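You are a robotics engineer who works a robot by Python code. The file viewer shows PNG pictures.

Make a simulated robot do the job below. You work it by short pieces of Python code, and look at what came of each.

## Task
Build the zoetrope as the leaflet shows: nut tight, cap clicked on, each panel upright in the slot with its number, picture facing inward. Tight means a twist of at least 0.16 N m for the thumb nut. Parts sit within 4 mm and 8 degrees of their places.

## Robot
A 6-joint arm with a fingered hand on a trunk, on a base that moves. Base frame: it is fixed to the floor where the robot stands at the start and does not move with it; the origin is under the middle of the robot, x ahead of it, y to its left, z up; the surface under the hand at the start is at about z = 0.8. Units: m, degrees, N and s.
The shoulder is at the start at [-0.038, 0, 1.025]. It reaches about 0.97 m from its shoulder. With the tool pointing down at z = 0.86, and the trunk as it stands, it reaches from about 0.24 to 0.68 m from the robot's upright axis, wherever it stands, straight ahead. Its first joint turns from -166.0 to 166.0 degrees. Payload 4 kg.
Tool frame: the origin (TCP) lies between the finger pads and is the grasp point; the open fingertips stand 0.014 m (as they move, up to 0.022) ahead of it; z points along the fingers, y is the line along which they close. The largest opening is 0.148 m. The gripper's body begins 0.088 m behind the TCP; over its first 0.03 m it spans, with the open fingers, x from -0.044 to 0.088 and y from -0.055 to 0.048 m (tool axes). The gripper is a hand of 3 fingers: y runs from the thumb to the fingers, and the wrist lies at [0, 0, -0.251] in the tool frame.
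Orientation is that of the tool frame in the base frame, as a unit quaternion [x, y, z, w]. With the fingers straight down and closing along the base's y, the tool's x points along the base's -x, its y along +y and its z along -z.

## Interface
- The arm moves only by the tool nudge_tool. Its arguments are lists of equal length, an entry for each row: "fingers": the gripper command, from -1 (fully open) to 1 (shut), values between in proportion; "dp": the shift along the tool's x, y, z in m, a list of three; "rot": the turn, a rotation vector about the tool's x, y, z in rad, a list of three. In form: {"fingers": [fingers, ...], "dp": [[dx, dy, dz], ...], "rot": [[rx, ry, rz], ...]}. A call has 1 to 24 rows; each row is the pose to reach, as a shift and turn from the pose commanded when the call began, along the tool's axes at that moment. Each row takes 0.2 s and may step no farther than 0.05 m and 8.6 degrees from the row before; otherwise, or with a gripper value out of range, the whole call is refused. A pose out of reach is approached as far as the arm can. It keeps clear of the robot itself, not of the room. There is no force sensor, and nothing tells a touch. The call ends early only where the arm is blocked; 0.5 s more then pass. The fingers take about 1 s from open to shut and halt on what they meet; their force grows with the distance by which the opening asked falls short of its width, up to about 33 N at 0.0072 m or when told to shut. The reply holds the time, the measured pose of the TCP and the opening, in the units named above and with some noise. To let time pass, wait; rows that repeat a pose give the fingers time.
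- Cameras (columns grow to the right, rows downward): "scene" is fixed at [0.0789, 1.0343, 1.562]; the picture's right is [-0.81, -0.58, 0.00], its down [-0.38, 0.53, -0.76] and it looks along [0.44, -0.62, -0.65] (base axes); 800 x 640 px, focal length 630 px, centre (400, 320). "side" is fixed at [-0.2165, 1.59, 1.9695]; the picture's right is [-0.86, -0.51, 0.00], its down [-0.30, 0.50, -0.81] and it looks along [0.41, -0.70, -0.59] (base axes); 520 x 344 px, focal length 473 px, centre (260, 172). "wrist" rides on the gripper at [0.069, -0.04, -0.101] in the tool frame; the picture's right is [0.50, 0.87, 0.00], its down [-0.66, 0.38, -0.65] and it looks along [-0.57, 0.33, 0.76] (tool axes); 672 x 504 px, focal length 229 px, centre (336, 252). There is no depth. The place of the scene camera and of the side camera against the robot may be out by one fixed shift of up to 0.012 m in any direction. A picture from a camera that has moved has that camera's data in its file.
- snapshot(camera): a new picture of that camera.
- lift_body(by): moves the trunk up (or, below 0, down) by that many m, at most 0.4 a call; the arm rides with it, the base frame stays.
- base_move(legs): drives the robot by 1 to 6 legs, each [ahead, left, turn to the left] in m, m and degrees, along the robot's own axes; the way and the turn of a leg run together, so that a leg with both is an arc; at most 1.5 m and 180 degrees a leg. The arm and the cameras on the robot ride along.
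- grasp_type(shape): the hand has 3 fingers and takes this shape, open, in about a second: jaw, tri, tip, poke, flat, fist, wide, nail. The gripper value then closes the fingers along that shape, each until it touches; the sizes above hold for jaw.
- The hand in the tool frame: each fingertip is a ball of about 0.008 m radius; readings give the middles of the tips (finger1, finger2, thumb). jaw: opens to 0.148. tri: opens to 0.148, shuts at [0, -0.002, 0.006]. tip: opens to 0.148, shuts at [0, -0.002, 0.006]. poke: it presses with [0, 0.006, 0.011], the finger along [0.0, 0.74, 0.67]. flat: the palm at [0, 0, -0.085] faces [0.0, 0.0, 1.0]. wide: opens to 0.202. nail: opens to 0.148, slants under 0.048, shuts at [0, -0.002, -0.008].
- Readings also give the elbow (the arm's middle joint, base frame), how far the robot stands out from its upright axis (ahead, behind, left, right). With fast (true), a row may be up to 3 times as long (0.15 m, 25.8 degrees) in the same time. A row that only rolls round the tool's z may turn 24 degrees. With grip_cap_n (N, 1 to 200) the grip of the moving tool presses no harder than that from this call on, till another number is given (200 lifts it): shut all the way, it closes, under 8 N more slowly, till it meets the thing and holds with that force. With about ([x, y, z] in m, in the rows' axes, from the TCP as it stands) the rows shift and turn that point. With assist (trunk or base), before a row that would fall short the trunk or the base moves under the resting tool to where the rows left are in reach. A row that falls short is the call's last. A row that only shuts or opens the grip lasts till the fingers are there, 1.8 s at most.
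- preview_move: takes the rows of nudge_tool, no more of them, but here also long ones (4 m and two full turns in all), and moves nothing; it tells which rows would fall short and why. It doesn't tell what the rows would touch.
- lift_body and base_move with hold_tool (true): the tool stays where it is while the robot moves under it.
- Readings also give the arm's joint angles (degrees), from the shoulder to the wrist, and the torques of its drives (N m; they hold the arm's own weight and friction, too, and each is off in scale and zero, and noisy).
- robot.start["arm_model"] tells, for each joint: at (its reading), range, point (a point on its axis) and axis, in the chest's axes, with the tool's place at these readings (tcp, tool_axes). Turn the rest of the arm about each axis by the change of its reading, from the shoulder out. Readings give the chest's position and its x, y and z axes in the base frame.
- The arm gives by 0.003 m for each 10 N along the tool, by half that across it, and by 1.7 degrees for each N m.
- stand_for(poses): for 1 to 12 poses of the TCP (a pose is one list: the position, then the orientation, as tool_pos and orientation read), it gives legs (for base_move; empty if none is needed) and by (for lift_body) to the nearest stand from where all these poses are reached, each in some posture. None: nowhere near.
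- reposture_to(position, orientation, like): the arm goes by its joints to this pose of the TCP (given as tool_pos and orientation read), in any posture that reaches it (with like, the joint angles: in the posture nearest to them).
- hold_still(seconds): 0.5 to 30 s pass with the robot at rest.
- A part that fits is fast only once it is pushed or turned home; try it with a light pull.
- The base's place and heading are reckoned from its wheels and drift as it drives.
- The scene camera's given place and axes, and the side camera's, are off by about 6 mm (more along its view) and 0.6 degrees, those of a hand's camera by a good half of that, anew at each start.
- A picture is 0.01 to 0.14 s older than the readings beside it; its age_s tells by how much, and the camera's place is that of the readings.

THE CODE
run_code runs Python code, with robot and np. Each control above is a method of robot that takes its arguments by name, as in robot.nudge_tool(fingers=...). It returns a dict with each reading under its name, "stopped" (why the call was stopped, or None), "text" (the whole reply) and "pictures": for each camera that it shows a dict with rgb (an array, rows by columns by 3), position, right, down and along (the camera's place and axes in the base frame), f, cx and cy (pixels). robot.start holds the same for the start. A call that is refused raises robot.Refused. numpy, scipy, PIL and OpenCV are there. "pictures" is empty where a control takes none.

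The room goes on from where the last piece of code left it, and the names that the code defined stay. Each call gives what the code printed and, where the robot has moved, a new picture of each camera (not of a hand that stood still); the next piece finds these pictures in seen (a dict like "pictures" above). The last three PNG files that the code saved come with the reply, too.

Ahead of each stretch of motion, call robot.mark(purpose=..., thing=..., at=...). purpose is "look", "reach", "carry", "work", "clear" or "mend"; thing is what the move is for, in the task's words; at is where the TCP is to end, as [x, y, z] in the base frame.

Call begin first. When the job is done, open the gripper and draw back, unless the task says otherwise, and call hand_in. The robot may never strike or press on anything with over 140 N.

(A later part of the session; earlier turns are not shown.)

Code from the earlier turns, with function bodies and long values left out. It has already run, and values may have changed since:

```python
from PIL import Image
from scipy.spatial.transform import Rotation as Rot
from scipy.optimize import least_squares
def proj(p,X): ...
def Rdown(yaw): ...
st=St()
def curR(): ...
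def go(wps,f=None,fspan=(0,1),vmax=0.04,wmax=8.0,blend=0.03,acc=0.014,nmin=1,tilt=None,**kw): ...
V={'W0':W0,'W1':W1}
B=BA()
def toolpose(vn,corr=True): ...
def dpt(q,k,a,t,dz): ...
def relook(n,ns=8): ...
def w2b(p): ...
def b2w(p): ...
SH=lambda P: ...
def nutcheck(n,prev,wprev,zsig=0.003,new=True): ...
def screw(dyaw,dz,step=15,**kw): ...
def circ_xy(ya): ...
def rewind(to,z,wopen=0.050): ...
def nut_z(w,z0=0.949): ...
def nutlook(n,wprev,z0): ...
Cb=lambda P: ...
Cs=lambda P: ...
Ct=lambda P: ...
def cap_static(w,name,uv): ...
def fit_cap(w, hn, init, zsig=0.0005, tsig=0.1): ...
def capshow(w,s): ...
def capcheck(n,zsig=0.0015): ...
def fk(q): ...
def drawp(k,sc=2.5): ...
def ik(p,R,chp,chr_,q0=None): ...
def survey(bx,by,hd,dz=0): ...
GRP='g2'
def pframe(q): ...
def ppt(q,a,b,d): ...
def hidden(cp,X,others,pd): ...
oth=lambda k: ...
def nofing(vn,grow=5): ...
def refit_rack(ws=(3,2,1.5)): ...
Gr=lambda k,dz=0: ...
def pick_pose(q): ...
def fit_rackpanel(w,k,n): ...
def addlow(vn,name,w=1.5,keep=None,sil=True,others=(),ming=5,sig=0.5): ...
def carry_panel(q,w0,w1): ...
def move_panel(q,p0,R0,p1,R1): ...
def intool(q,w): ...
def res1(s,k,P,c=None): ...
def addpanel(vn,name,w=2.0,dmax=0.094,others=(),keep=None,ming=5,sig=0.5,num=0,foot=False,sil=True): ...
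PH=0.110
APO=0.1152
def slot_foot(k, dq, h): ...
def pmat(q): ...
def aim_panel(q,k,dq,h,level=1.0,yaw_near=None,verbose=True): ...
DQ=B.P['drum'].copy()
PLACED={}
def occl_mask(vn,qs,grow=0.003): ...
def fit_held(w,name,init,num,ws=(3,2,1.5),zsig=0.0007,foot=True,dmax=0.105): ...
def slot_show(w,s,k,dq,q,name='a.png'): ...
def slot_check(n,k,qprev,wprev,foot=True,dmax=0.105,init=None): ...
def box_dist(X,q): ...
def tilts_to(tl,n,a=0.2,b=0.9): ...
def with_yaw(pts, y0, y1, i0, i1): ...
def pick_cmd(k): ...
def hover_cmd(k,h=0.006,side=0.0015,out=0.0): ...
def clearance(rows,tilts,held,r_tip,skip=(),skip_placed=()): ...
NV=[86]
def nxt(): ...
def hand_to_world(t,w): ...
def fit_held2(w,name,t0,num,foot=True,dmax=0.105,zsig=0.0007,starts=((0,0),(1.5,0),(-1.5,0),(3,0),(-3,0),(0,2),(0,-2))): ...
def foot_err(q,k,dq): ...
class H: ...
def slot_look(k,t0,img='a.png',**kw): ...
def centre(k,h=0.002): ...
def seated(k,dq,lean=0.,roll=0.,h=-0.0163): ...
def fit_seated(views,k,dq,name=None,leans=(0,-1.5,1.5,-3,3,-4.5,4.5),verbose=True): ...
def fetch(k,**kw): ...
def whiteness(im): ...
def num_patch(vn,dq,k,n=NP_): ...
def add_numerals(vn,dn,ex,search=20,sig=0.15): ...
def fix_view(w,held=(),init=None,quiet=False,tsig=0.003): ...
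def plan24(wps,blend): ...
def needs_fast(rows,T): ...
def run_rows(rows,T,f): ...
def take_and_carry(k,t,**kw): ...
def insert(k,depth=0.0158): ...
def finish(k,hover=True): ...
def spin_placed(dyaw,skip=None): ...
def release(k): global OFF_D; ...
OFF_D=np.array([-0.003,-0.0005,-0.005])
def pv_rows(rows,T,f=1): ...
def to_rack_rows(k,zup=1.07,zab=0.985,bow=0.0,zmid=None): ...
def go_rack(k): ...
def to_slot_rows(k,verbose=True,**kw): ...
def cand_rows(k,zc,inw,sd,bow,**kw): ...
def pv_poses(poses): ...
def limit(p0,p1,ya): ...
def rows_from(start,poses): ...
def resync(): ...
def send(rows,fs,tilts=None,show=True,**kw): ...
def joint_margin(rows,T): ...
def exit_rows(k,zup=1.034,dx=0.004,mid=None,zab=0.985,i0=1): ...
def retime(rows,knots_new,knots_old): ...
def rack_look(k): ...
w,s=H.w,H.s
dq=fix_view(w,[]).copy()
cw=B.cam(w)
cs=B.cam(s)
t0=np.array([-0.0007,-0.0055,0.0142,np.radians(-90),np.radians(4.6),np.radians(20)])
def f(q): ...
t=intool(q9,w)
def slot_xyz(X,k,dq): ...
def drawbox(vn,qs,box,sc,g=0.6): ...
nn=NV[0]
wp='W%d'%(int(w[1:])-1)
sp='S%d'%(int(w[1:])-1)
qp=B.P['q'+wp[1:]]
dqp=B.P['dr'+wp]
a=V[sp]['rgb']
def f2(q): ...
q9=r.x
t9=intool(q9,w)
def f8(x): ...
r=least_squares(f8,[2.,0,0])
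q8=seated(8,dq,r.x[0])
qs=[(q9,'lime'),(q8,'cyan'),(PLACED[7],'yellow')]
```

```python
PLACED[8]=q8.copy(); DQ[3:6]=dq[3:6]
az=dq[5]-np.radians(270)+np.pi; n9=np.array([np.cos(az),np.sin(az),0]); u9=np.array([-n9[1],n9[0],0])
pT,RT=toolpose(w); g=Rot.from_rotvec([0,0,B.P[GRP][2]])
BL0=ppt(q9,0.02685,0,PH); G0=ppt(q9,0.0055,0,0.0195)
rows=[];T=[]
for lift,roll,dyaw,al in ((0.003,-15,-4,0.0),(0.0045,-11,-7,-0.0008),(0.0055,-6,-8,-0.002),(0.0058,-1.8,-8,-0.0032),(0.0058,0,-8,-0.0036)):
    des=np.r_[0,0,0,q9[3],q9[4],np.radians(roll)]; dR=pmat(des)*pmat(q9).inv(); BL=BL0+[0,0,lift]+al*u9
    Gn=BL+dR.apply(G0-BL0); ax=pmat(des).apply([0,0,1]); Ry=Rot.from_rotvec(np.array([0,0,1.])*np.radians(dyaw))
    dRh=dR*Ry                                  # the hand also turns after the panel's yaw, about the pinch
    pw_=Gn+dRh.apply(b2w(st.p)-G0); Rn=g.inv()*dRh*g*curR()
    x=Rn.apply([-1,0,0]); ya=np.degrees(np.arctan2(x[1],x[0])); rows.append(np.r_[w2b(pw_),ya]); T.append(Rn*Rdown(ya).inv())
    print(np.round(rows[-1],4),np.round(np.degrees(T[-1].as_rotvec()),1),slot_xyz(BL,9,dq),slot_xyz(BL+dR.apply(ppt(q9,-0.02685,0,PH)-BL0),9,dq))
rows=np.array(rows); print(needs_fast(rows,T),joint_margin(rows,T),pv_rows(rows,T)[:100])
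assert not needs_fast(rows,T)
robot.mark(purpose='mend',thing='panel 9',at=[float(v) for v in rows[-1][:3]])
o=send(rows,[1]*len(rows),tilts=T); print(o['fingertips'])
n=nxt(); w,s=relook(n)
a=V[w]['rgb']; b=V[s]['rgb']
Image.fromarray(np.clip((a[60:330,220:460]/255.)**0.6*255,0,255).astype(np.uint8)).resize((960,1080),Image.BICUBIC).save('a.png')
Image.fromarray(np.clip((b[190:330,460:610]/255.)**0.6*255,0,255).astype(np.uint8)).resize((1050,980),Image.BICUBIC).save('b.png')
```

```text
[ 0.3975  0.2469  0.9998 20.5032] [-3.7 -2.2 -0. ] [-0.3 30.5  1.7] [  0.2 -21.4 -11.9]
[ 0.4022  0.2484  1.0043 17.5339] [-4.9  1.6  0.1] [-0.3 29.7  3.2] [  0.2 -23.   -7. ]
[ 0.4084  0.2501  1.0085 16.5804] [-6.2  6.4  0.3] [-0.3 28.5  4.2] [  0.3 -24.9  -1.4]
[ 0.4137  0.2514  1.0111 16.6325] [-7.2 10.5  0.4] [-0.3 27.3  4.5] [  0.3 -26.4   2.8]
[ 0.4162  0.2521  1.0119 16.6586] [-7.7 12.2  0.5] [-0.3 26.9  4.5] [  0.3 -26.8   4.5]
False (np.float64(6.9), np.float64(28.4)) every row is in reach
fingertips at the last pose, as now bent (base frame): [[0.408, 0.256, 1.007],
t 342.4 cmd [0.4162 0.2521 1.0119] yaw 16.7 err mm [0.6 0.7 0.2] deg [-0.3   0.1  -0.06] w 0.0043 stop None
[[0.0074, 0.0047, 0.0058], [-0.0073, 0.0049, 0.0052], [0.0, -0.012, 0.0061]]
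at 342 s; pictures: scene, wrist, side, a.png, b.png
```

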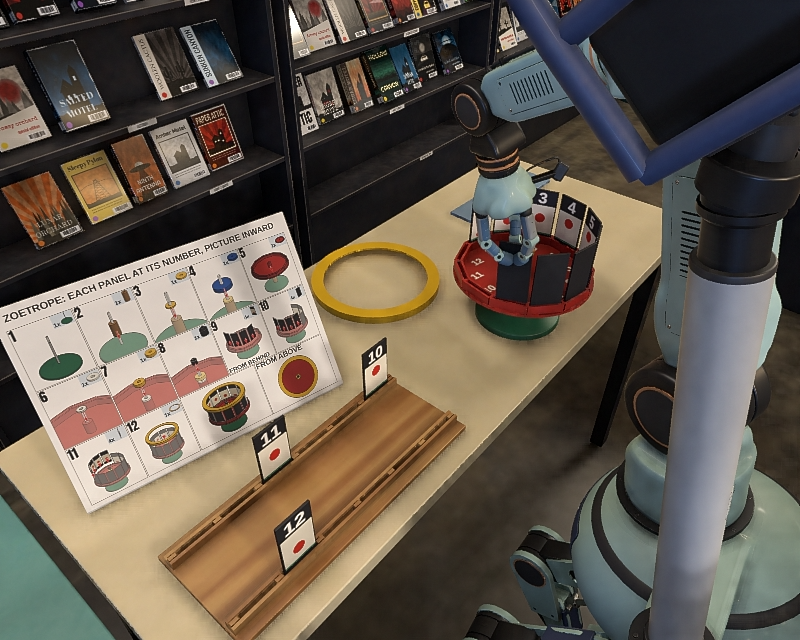

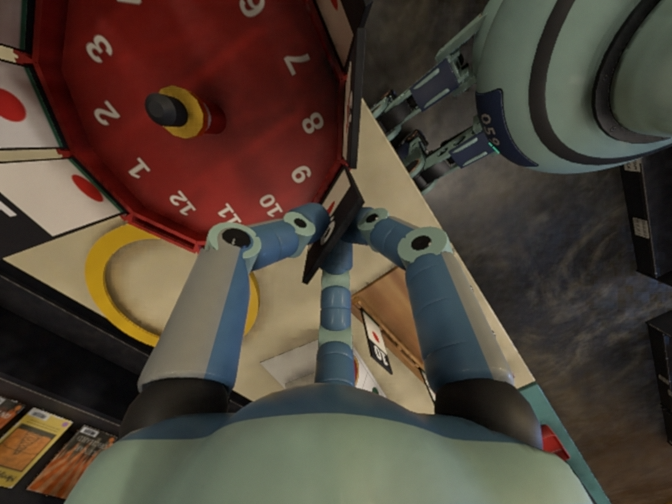

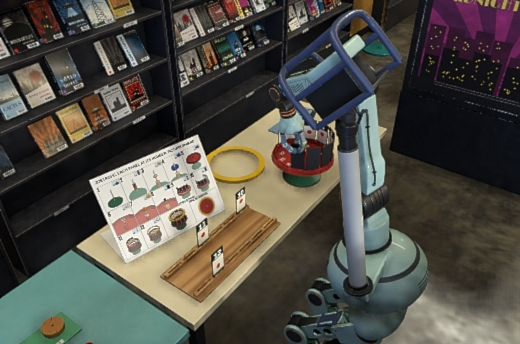

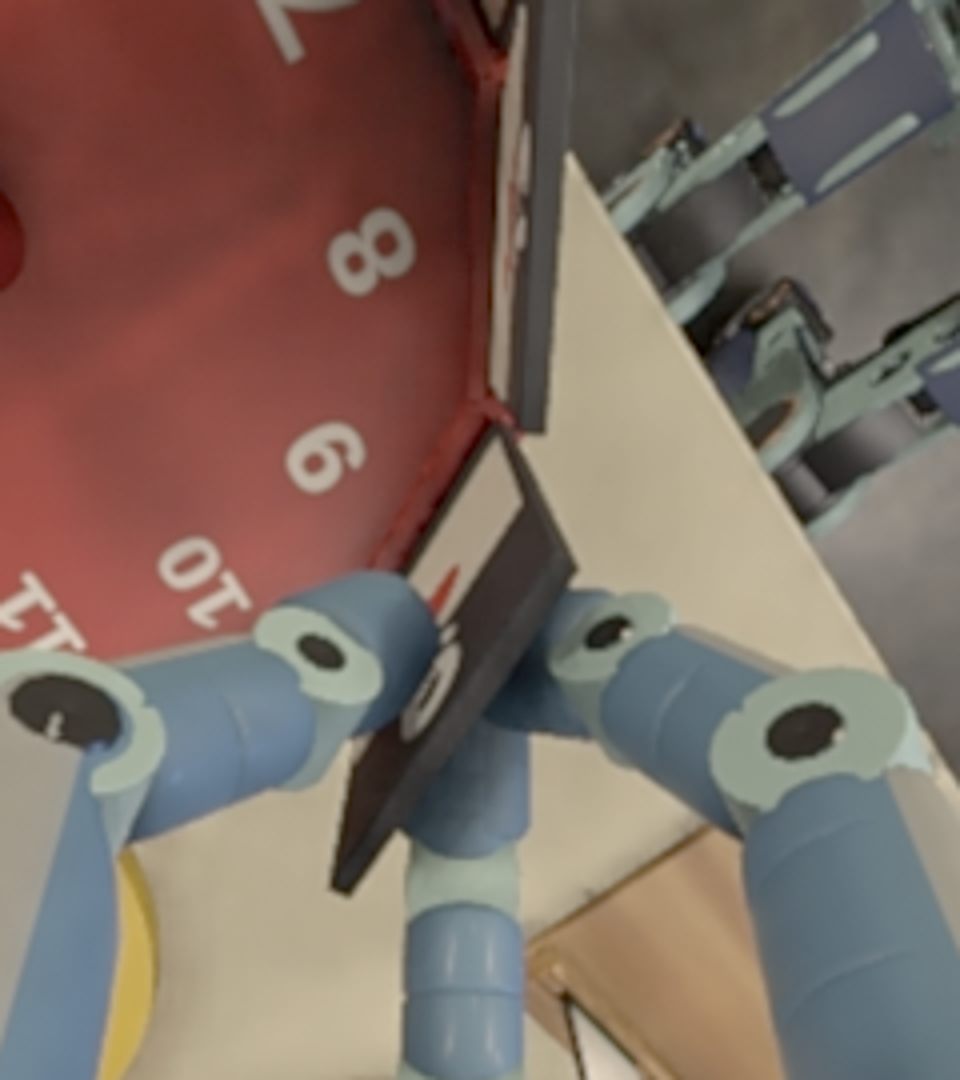

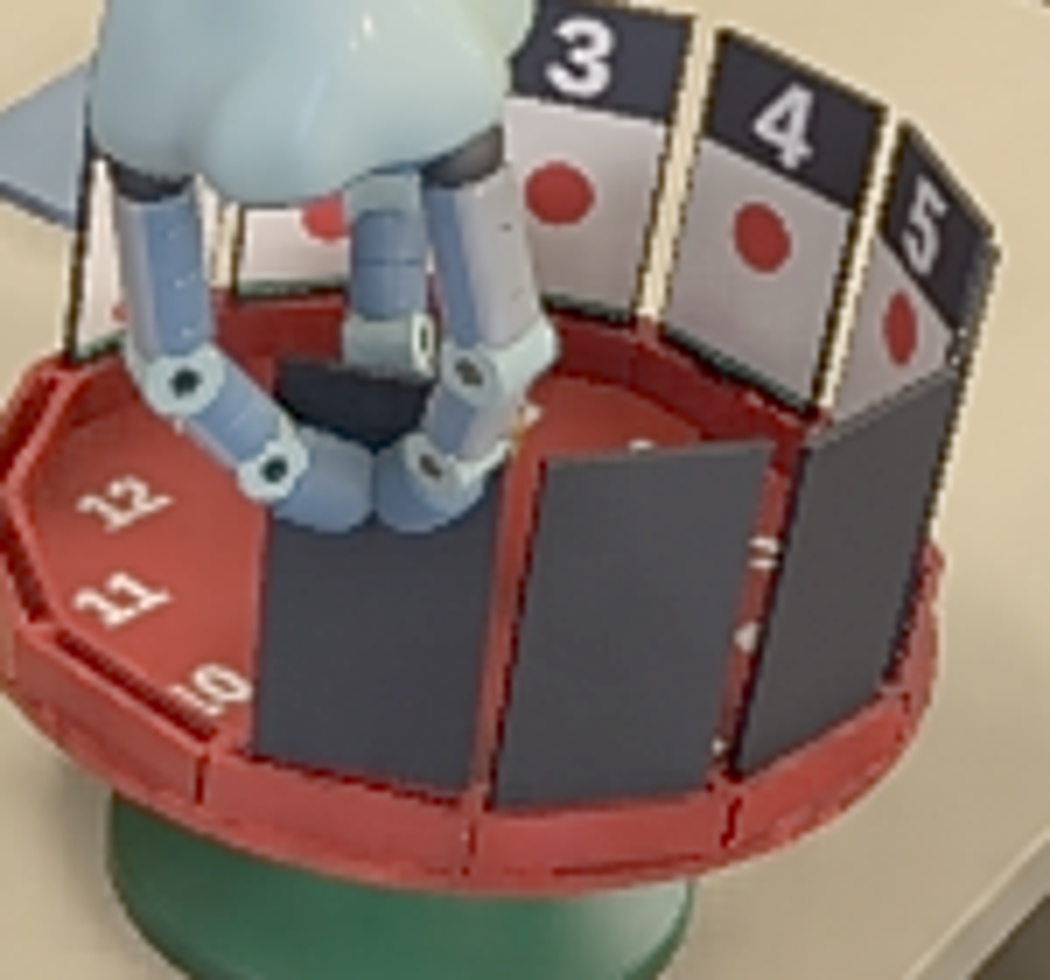

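```python
t0=t9.copy(); t0[3]=np.radians(-91.0); t0[1]=-0.005
dq=fix_view(w,[hand_to_world(t0,w)]).copy(); cw=B.cam(w); cs=B.cam(s)
def f3(q):
    r=[proj(cw,ppt(q,-0.02685,-0.00175,0))-[364,201.7], proj(cw,ppt(q,0.02685,-0.00175,0))-[306.3,283.8], proj(cw,ppt(q,0.02685,0.00175,0))-[302.5,281],
       proj(cw,ppt(q,-0.02685,0.00175,PH))-[343,166],proj(cw,ppt(q,-0.0248,0.00175,0.031))-[351,185]]
    t=intool(q,w); g=ppt(t,0.006,0,0.02); r.append([(g[1]+0.0035)/0.001]); r.append([(t[2]-0.0133)/0.001])
    return np.concatenate([np.ravel(x) for x in r])
r=least_squares(f3,hand_to_world(t0,w),x_scale=[1e-3]*3+[1e-2]*3); print(np.round(r.fun,1)); t1=intool(r.x,w); print(np.round(t1[:3]*1000,1),np.round(np.degrees(t1[3:])+[90,0,0],2))
q,t,sc=fit_held2(w,'q'+w[1:],t1,9,zsig=0.0015,starts=((0,0),(1,0),(-1,0),(0,1),(0,-1))); print(sc)
aim_panel(q,9,dq,0); slot_show(w,s,9,dq,q,'a.png'); H.w,H.s,H.dq,H.q,H.t,H.sc,H.e=w,s,dq,q,t,sc,foot_err(q,9,dq)
for a_,d_ in ((1,0),(-1,0),(1,PH),(-1,PH)): print(a_,d_,slot_xyz(ppt(q,a_*0.02685,0,d_),9,dq))
a=V[s]['rgb']; Image.fromarray(np.clip((a[270:320,475:545]/255.)**0.6*255,0,255).astype(np.uint8)).resize((1120,800),Image.BICUBIC).save('b.png')
drawbox(s,[(q,'lime')],np.array((475,230,565,320)),10).save('c.png')
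```

```text
drum: numerals [1, 2, 3, 7, 8, 9, 10, 11, 12] rms 0.10 edges 58/68 yaw 14.57 tilt [-0.27 -0.77] tool-cmd [-0.2  2.7  0.4]
[ 0.7 -0.7  1.   0.1 -0.9  0.1  0.6 -0.6 -1.   1.4 -0.7 -0.5]
[-6.1 -5.6 12.8] [ -2.13   5.45 -12.61]
top:3|0.02 s1:7|0.11 e1:2|0.34 s-1:12|0.04 v-1:12|0.06 hd:7|0.02 wb:9|0.03 bt:0|0.00
in hand: top [-5.9 -5.3 13.5] yaw,lean,roll [ -2.01   5.13 -11.59] foot [ 16.1   3.5 -93.9]
50
foot: inward -0.63 along -3.26 above rim 2.52 mm; yaw -0.09 lean 0.46 roll 2.59 deg
1 0 [  0.3  28.5 111.2]
-1 0 [  0.2 -25.1 113.6]
1 0.11 [-0.6 23.6  1.3]
-1 0.11 [ -0.7 -30.1   3.7]
at 342 s; pictures: a.png, b.png, c.png
```

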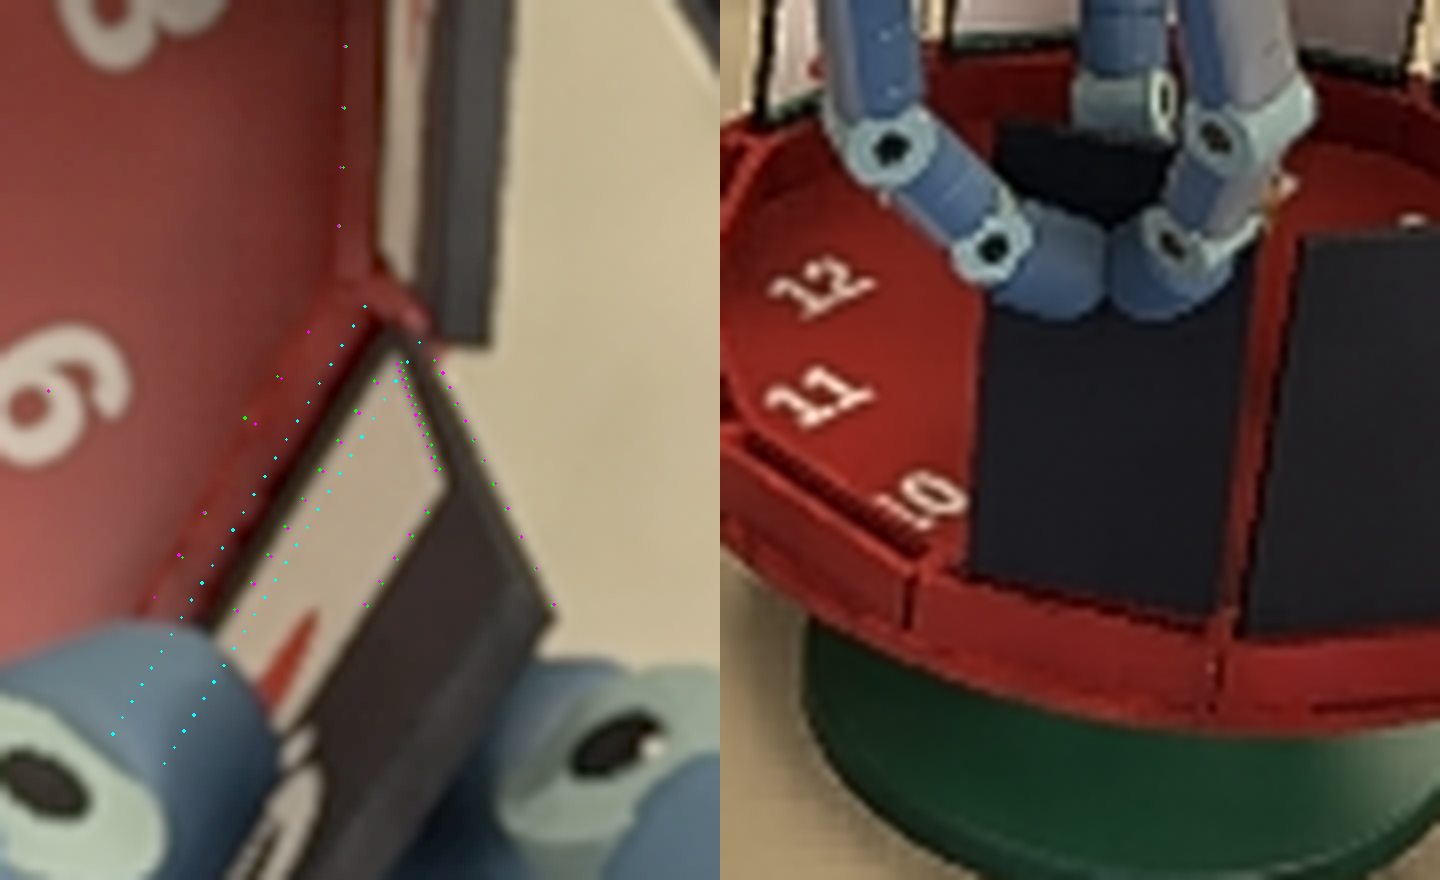

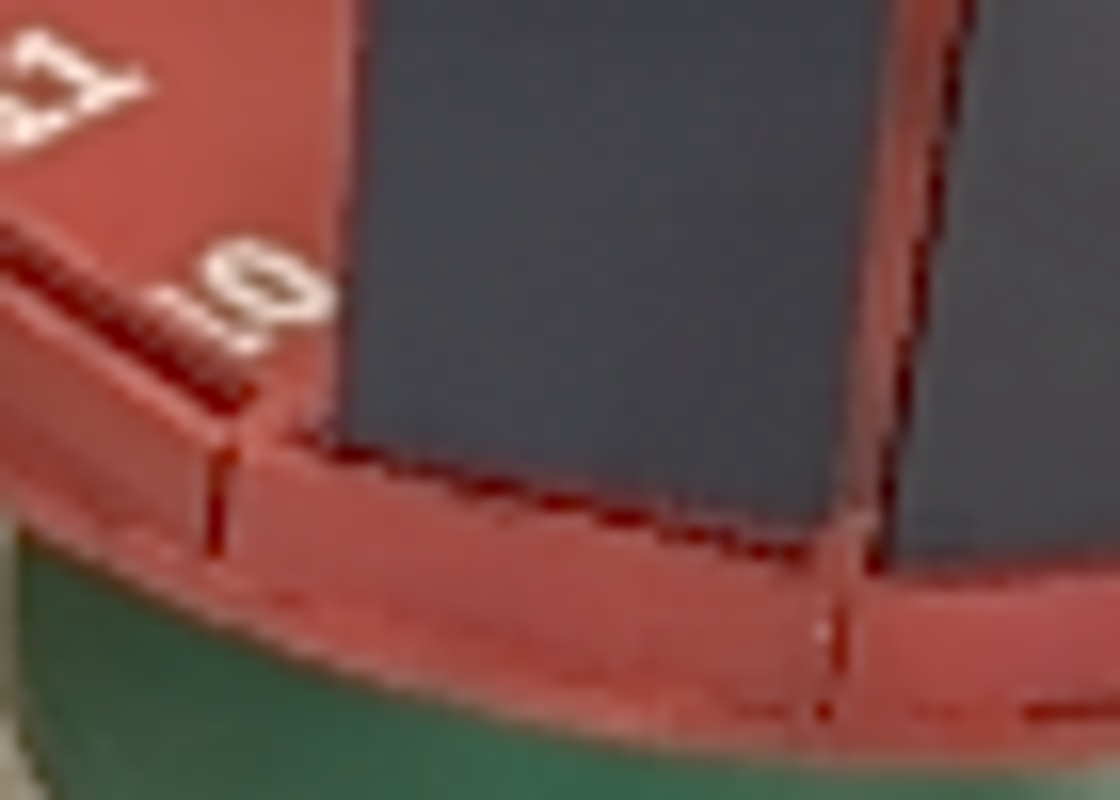

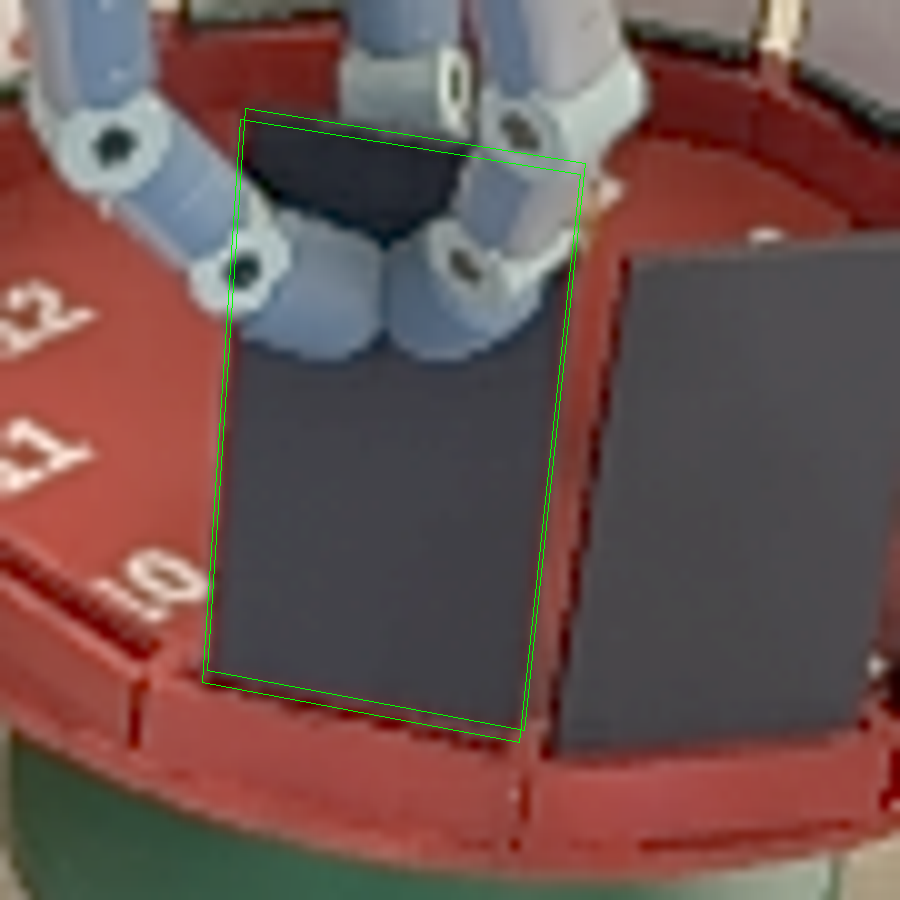

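```python
from scipy.ndimage import map_coordinates, gaussian_filter1d
def scene_along(s,k,dq,q,show=True):
    """along-offset of the held panel's foot from the slot, from the scene picture alone: panel side edges against the seams of the drum's outer wall"""
    cam=B.cam(s); im=V[s]['rgb'].astype(float); R_=im[...,0]
    az=dq[5]-np.radians(30*k)+np.pi; n=np.array([np.cos(az),np.sin(az),0]); u=np.array([-n[1],n[0],0])
    def prof(P,us):
        X=P[:,None,:]+us[None,:,None]*u; px=proj(cam,X.reshape(-1,3)); return map_coordinates(R_,[px[:,1],px[:,0]],order=3).reshape(len(P),len(us)).mean(0)
    us=np.linspace(-0.004,0.004,81); seam=[]; edge=[]
    for sg in (1,-1):
        P=np.array([dpt(dq,k,0.1223,0.,B.P['dg'][5]+d)+sg*0.1223*np.tan(np.radians(15))*u for d in np.linspace(0.004,0.015,10)])
        p=gaussian_filter1d(prof(P,us),4); seam.append(us[10+p[10:-10].argmin()]*1000)
        side=np.sign((cam['position']-ppt(q,sg*0.02685,0,PH))@u)*sg
        P=ppt(q,sg*0.02685,0.00175 if side>0 else -0.00175,np.linspace(0.092,0.106,10)); p=np.gradient(gaussian_filter1d(prof(P,us),3))*sg; edge.append(us[5+p[5:-5].argmax()]*1000)
    e=foot_err(q,k,dq); r=e[1]+np.mean(edge)-np.mean(seam)
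    if show: print('scene: seams',np.round(seam,2),'edges',np.round(edge,2),'along %.2f (wrist %.2f)'%(r,e[1]))
    return r
scene_along(sp,9,dqp,qp); scene_along('S123',9,B.P['drW123'],B.P['q123']); scene_along(s,9,dq,q)
spin_placed(dq[5]-DQ[5]); DQ[3:6]=dq[3:6]
pn,ya,tl=aim_panel(H.q,9,H.dq,0.0025,verbose=False); pn=pn-0.0002*u9
robot.mark(purpose='mend',thing='panel 9',at=[float(v) for v in pn])
go([(pn,ya)],tilt=tl,nmin=2,acc=0.004); e=slot_look(9,H.t.copy(),img='b.png',starts=((0,0),(1,0),(-1,0)),zsig=0.001)
scene_along(H.s,9,H.dq,H.q)
a=V[H.s]['rgb']; Image.fromarray(np.clip((a[270:320,475:545]/255.)**0.6*255,0,255).astype(np.uint8)).resize((1120,800),Image.BICUBIC).save('c.png')
```

```text
scene: seams [3.  0.5] edges [0.9 1.4] along -1.63 (wrist -1.03)
scene: seams [0.5 0.3] edges [ 0.6 -2.6] along -2.49 (wrist -1.09)
scene: seams [ 0.5 -0.2] edges [-0.3  0.4] along -3.36 (wrist -3.26)
t 343.1 cmd [0.4149 0.2519 1.0121] yaw 16.6 err mm [1.  1.6 0. ] deg [-0.17 -0.14 -0.02] w 0.0043 stop None
drum: numerals [1, 2, 3, 7, 8, 9, 10, 11, 12] rms 0.06 edges 53/61 yaw 14.58 tilt [-0.33 -1.  ] tool-cmd [-0.3  2.9  0. ]
top:5|0.15 s1:7|0.08 e1:2|0.22 s-1:12|0.07 v-1:12|0.03 hd:7|0.03 wb:9|0.02 bt:2|0.80
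in hand: top [-5.9 -5.3 13.8] yaw,lean,roll [ -1.97   5.06 -11.34] foot [ 15.7   3.4 -93.7]
foot: inward -0.13 along -0.28 above rim 1.87 mm; yaw -0.06 lean 0.06 roll 0.00 deg
scene: seams [ 0.5 -0.3] edges [0.3 0.7] along 0.12 (wrist -0.28)
at 343 s; pictures: scene, wrist, side, b.png, c.png
```

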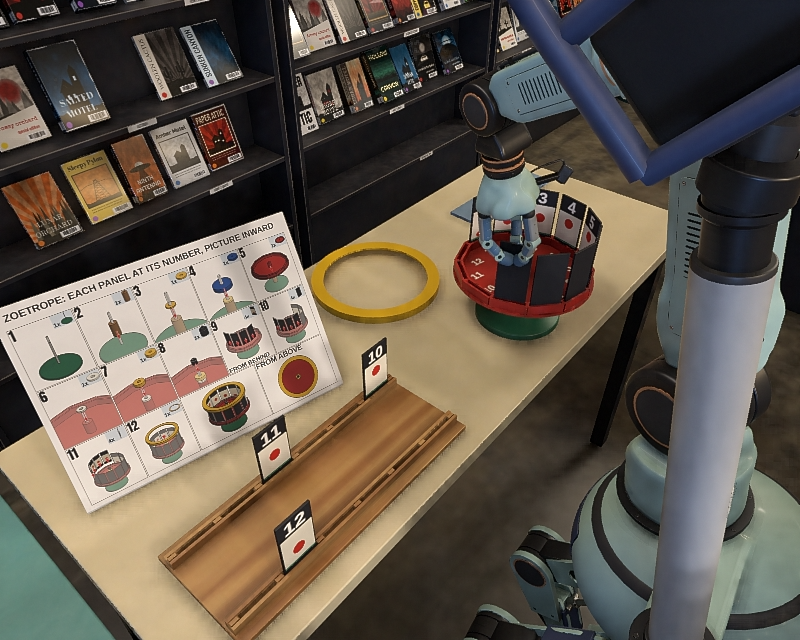

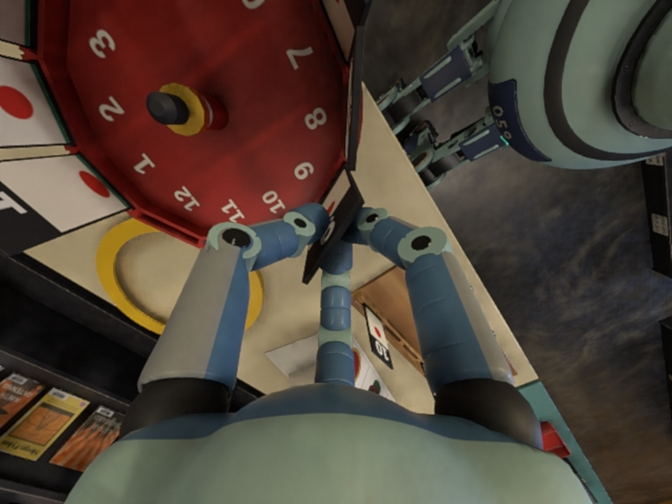

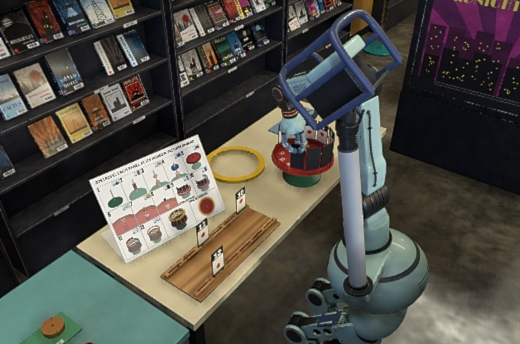

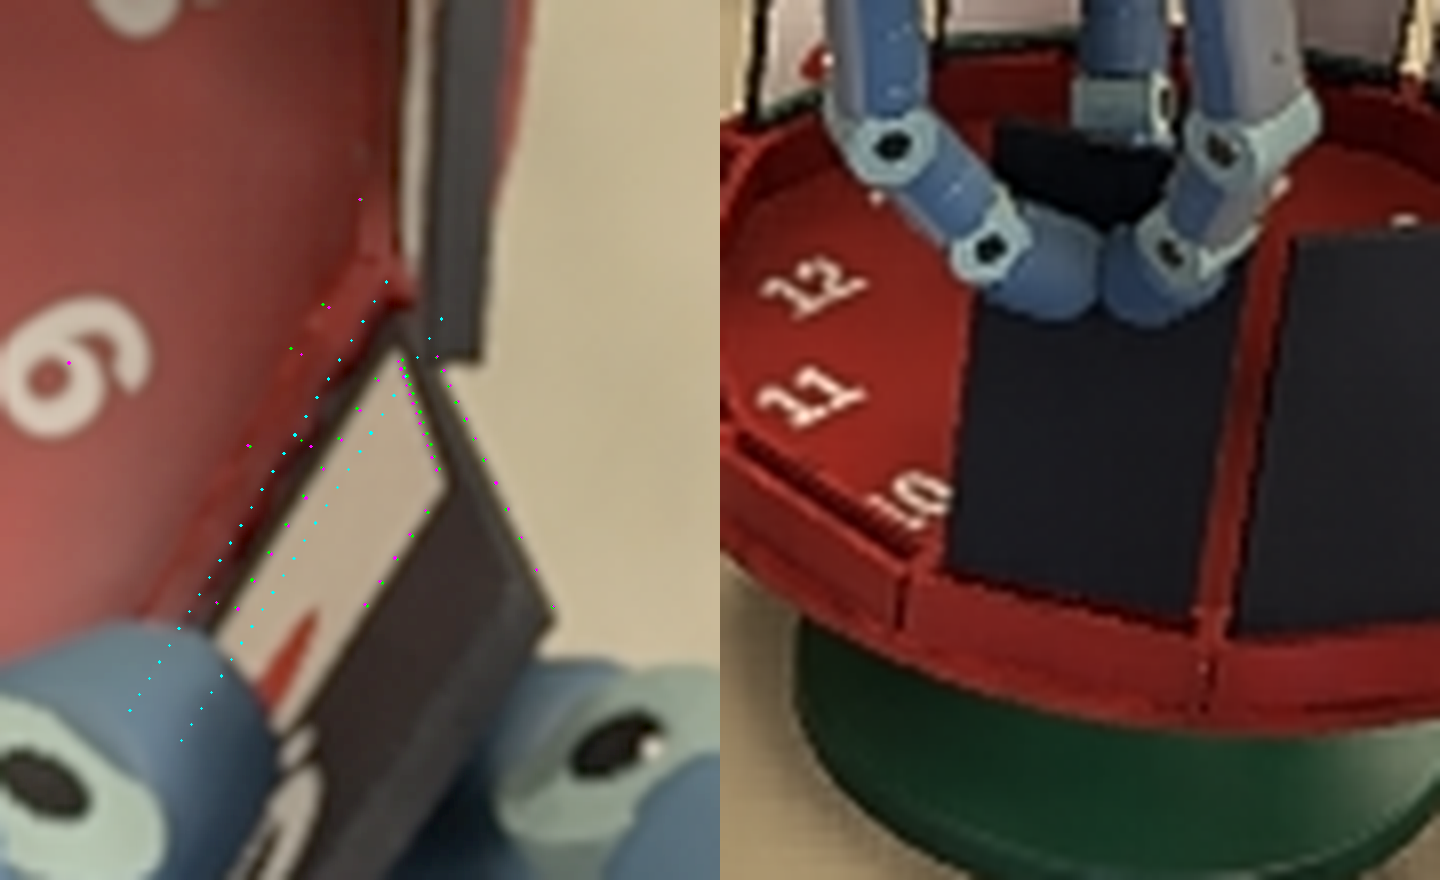

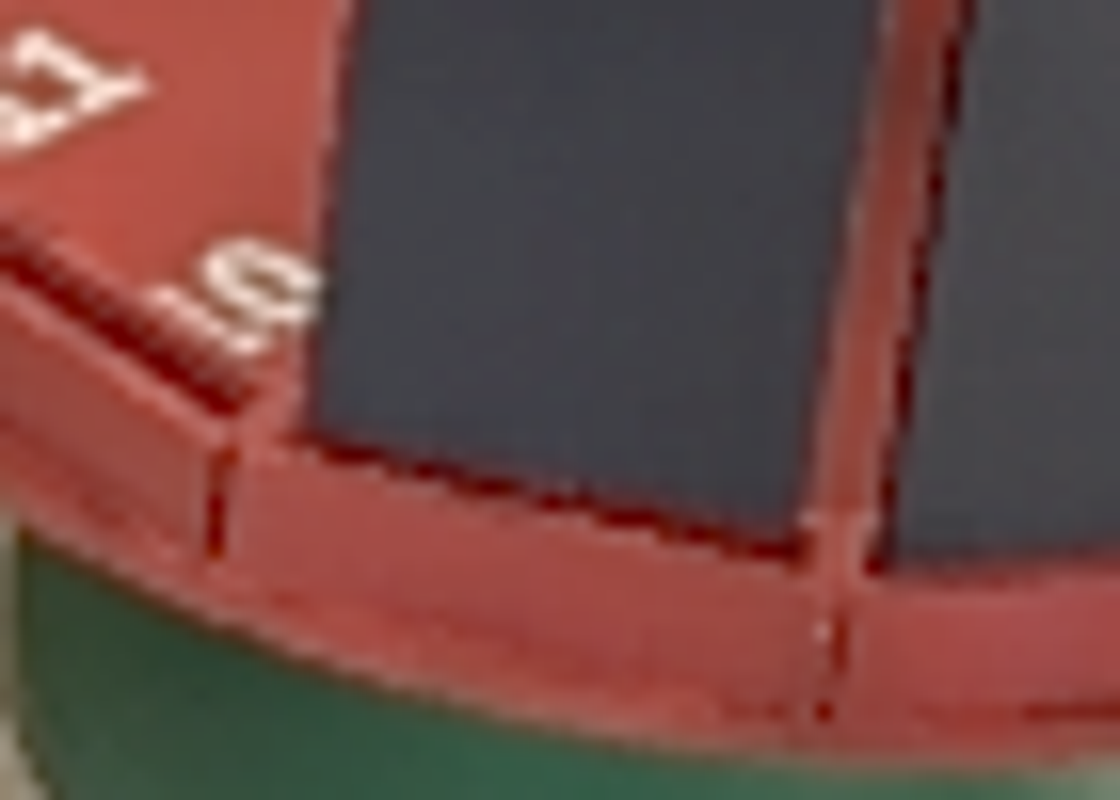

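```python
def enter(k,purpose='carry',along=None,depth=0.004):
    h0=H.e[2]/1000; pn,ya,tl=aim_panel(H.q,k,H.dq,0.0,verbose=False)
    if along is not None:
        az=H.dq[5]-np.radians(30*k)+np.pi; pn=pn+(H.e[1]-along)*1e-3*np.array([-np.sin(az),np.cos(az),0])
    robot.mark(purpose=purpose,thing='panel %d'%k,at=[float(pn[0]),float(pn[1]),float(pn[2]-0.0158)])
    zs=[max(min(h0-0.0007,0.0015),0.0005),-0.0012,-depth]
    o=send(np.array([np.r_[pn+[0,0,dz],ya] for dz in zs]),[1]*len(zs),tilts=[tl]*len(zs),grip_cap_n=2.5); assert not o['stopped']
    t0=H.t.copy(); y0=H.dq[5]; e=slot_look(k,t0,img='b.png',foot=False,dmax=0.095,zsig=0.001,starts=((0,0),(1,0),(-1,0),(0,3),(0,-3)))
    scene_along(H.s,k,H.dq,H.q)
    return e[2]<-2.0 and H.sc>28 and abs(H.t[2]-t0[2])<0.0015 and abs(H.t[5]-t0[5])<np.radians(1.3) and abs(H.dq[5]-y0)<np.radians(1.0)
print(enter(9,'mend',along=-0.1))
a=V[H.s]['rgb']; Image.fromarray(np.clip((a[270:320,475:545]/255.)**0.6*255,0,255).astype(np.uint8)).resize((1120,800),Image.BICUBIC).save('c.png')
```

```text
t 344.0 cmd [0.415  0.2519 1.0062] yaw 16.7 err mm [ 0.9  0.  -0. ] deg [-0.03  0.01 -0.09] w 0.0046 stop None
drum: numerals [1, 2, 3, 7, 8, 9, 10, 11, 12] rms 0.05 edges 52/55 yaw 14.60 tilt [-0.34 -0.92] tool-cmd [ 0.   2.4 -0.4]
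top:3|0.06 s1:7|0.03 e1:2|0.21 s-1:11|0.03 v-1:12|0.03 hd:7|0.02 wb:9|0.03
in hand: top [-5.9 -5.5 13.8] yaw,lean,roll [ -1.6    5.22 -11.36] foot [ 15.7   3.7 -93.7]
foot: inward 0.25 along -0.33 above rim -4.24 mm; yaw 0.30 lean 0.23 roll 0.21 deg
scene: seams [0.4 0. ] edges [0.6 1. ] along 0.27 (wrist -0.33)
True
at 344 s; pictures: scene, wrist, side, b.png, c.png
```

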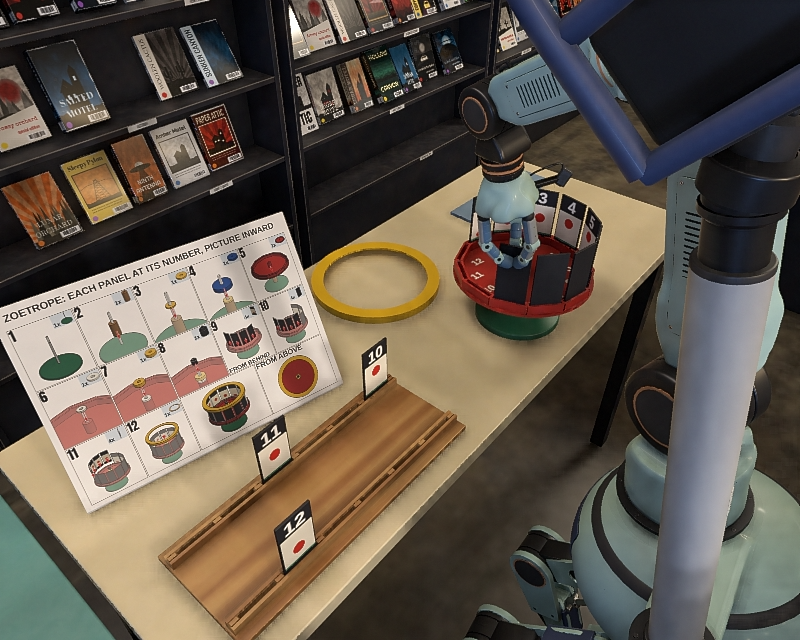

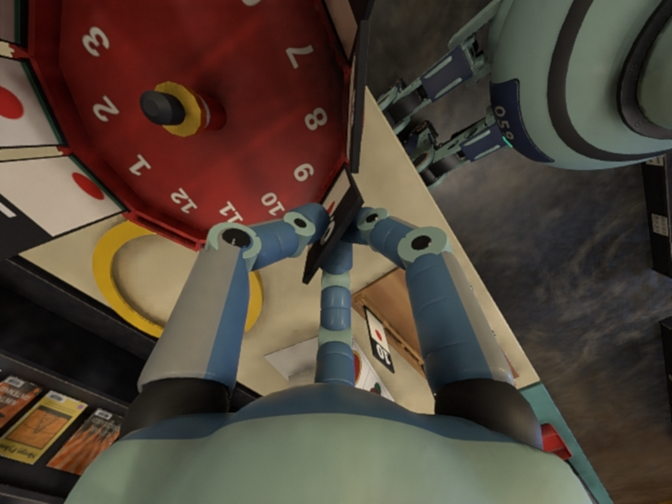

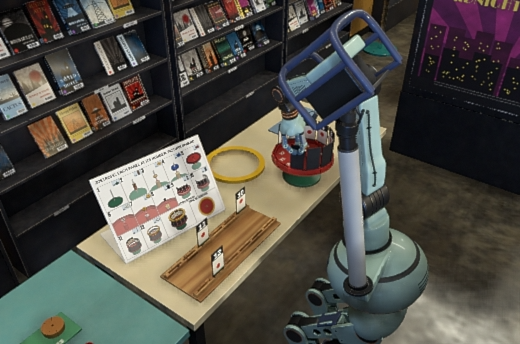

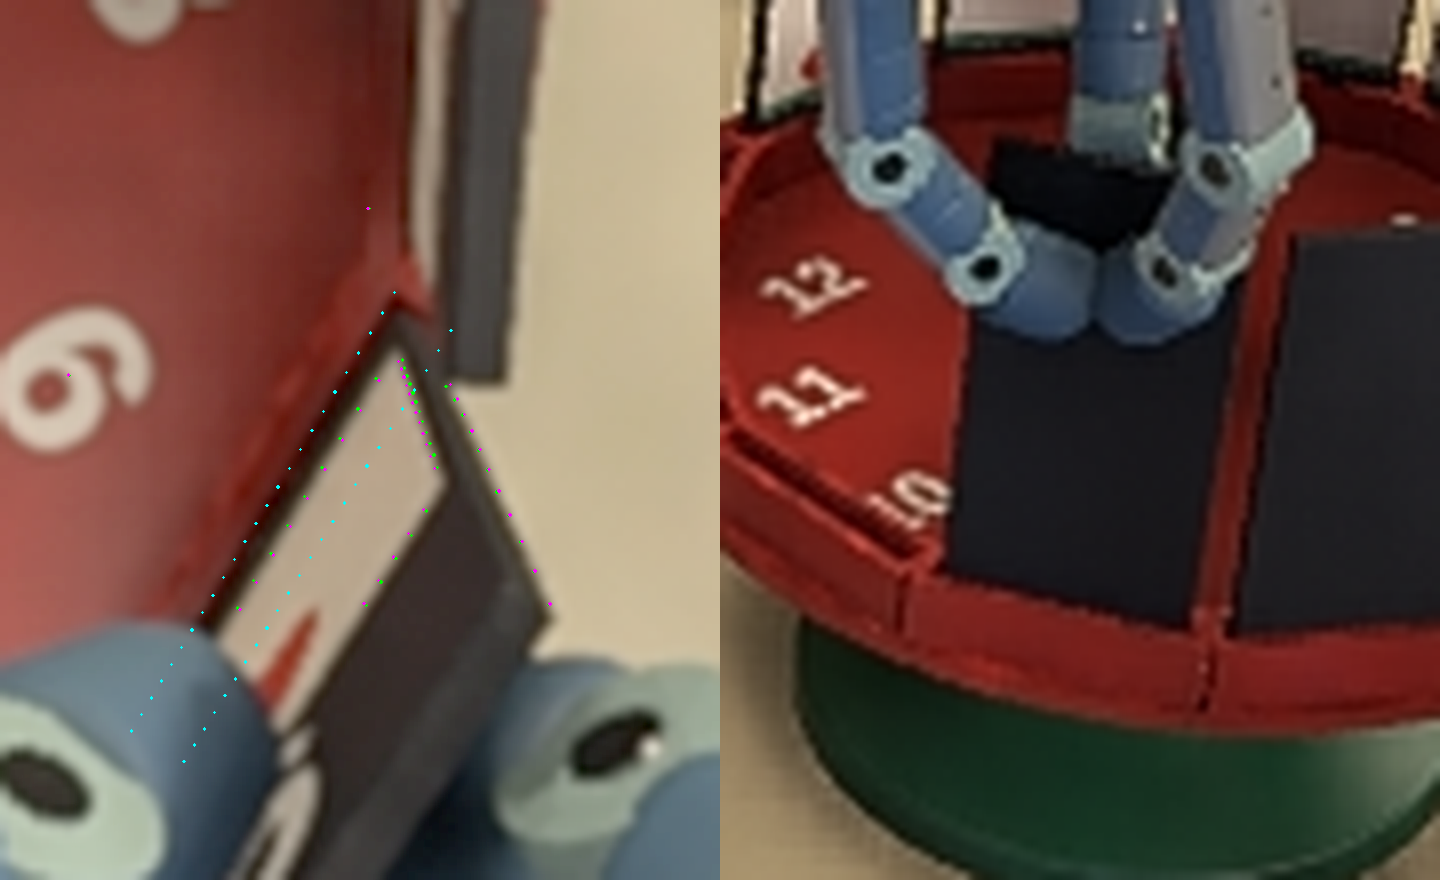

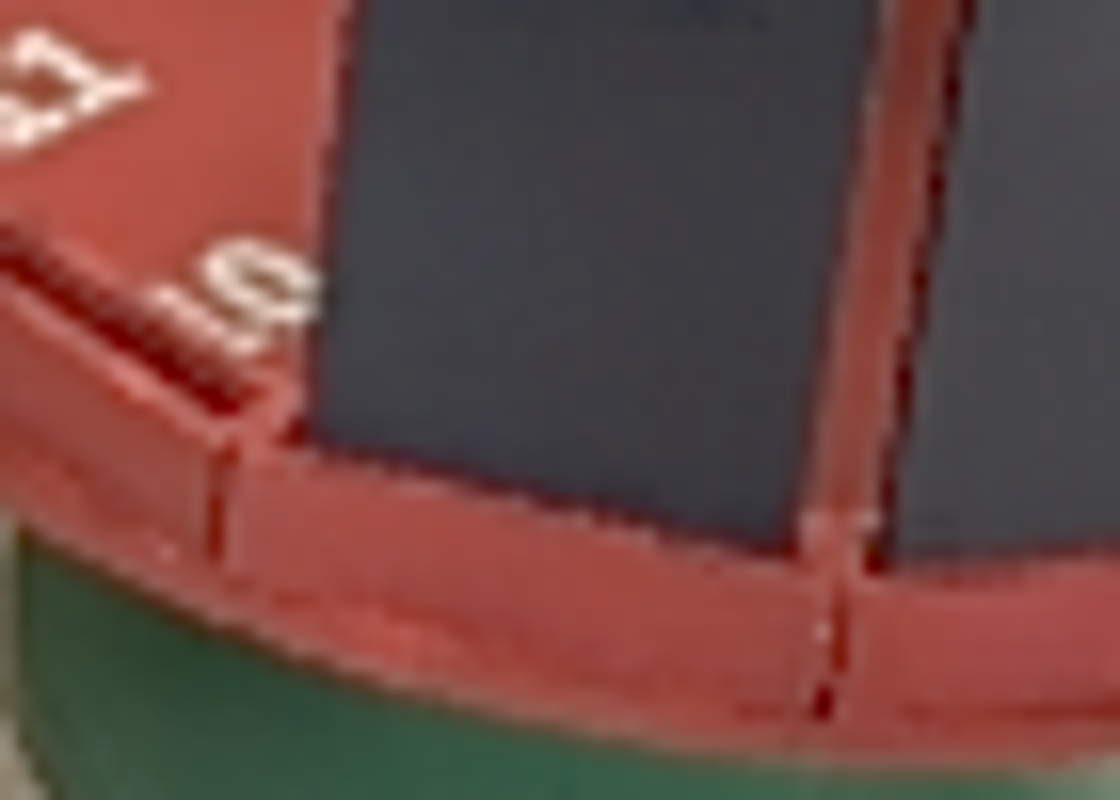

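```python
def home(k,purpose='carry',depth=0.0158):
    d=depth+H.e[2]/1000; p0=st.p.copy()
    robot.mark(purpose=purpose,thing='panel %d'%k,at=[float(p0[0]),float(p0[1]),float(p0[2]-d)])
    zs=[-0.3*d,-0.68*d,-0.9*d,-d]
    o=send(np.array([np.r_[p0+[0,0,dz],st.yaw] for dz in zs]),[1]*len(zs),grip_cap_n=2.5); assert not o['stopped']
    t0=H.t.copy(); e=slot_look(k,t0,img='b.png',foot=False,dmax=0.088,zsig=0.002,starts=((0,0),(1,0),(-1,0)))
    return e[2]<-14.0 and abs(e[0])<1.5 and abs(e[1])<2 and H.sc>28 and abs(H.t[2]-t0[2])<0.003
if home(9,'mend'):
    off=OFF_D.copy(); print('seated',release(9)); print(OFF_D)
    print(fit_seated([H.w],8,H.dq))
```

```text
t 345.1 cmd [0.415  0.2519 0.9947] yaw 16.7 err mm [ 0.5 -0.9 -0.6] deg [-0.12 -0.12 -0.08] w 0.0047 stop None
drum: numerals [1, 2, 3, 7, 8, 9, 10, 12] rms 0.06 edges 61/64 yaw 15.53 tilt [-0.36 -1.07] tool-cmd [-1.2  1.6 -0.5]
top:4|0.15 s1:7|0.06 e1:2|0.18 s-1:13|0.07 v-1:12|0.07 hd:8|0.02 wb:9|0.03
in hand: top [-5.9 -5.4 13.7] yaw,lean,roll [ -1.04   5.31 -11.44] foot [ 15.7   4.2 -93.7]
foot: inward 0.28 along 0.38 above rim -16.21 mm; yaw -0.02 lean 0.38 roll 0.07 deg
t 346.9 cmd [0.415  0.2519 0.9947] yaw 16.7 err mm [ 0.4 -0.9 -0.5] deg [-0.12 -0.12 -0.08] w 0.0418 stop None
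drum: numerals [1, 2, 3, 7, 8, 9] rms 0.05 edges 61/71 yaw 15.32 tilt [-0.43 -0.67] tool-cmd [-1.   1.   0.2]
panel 9 (np.int64(61), 63) foot [  0.   -0.1 -16.5] yaw 0.1 lean(in+) -0.06 roll -0.54 top apothem 115.4 z 1.0080
seated True
[-0.0014  0.0012 -0.001 ]
panel 8 (np.int64(47), 50) foot [ -0.1  -1.4 -16.1] yaw 0.2 lean(in+) -0.04 roll -0.32 top apothem 115.4 z 1.0077
[ 0.3614  0.216   1.0077 -0.7772 -0.0007 -0.0057]
at 347 s; pictures: scene, wrist, side, b.png, c.png
```

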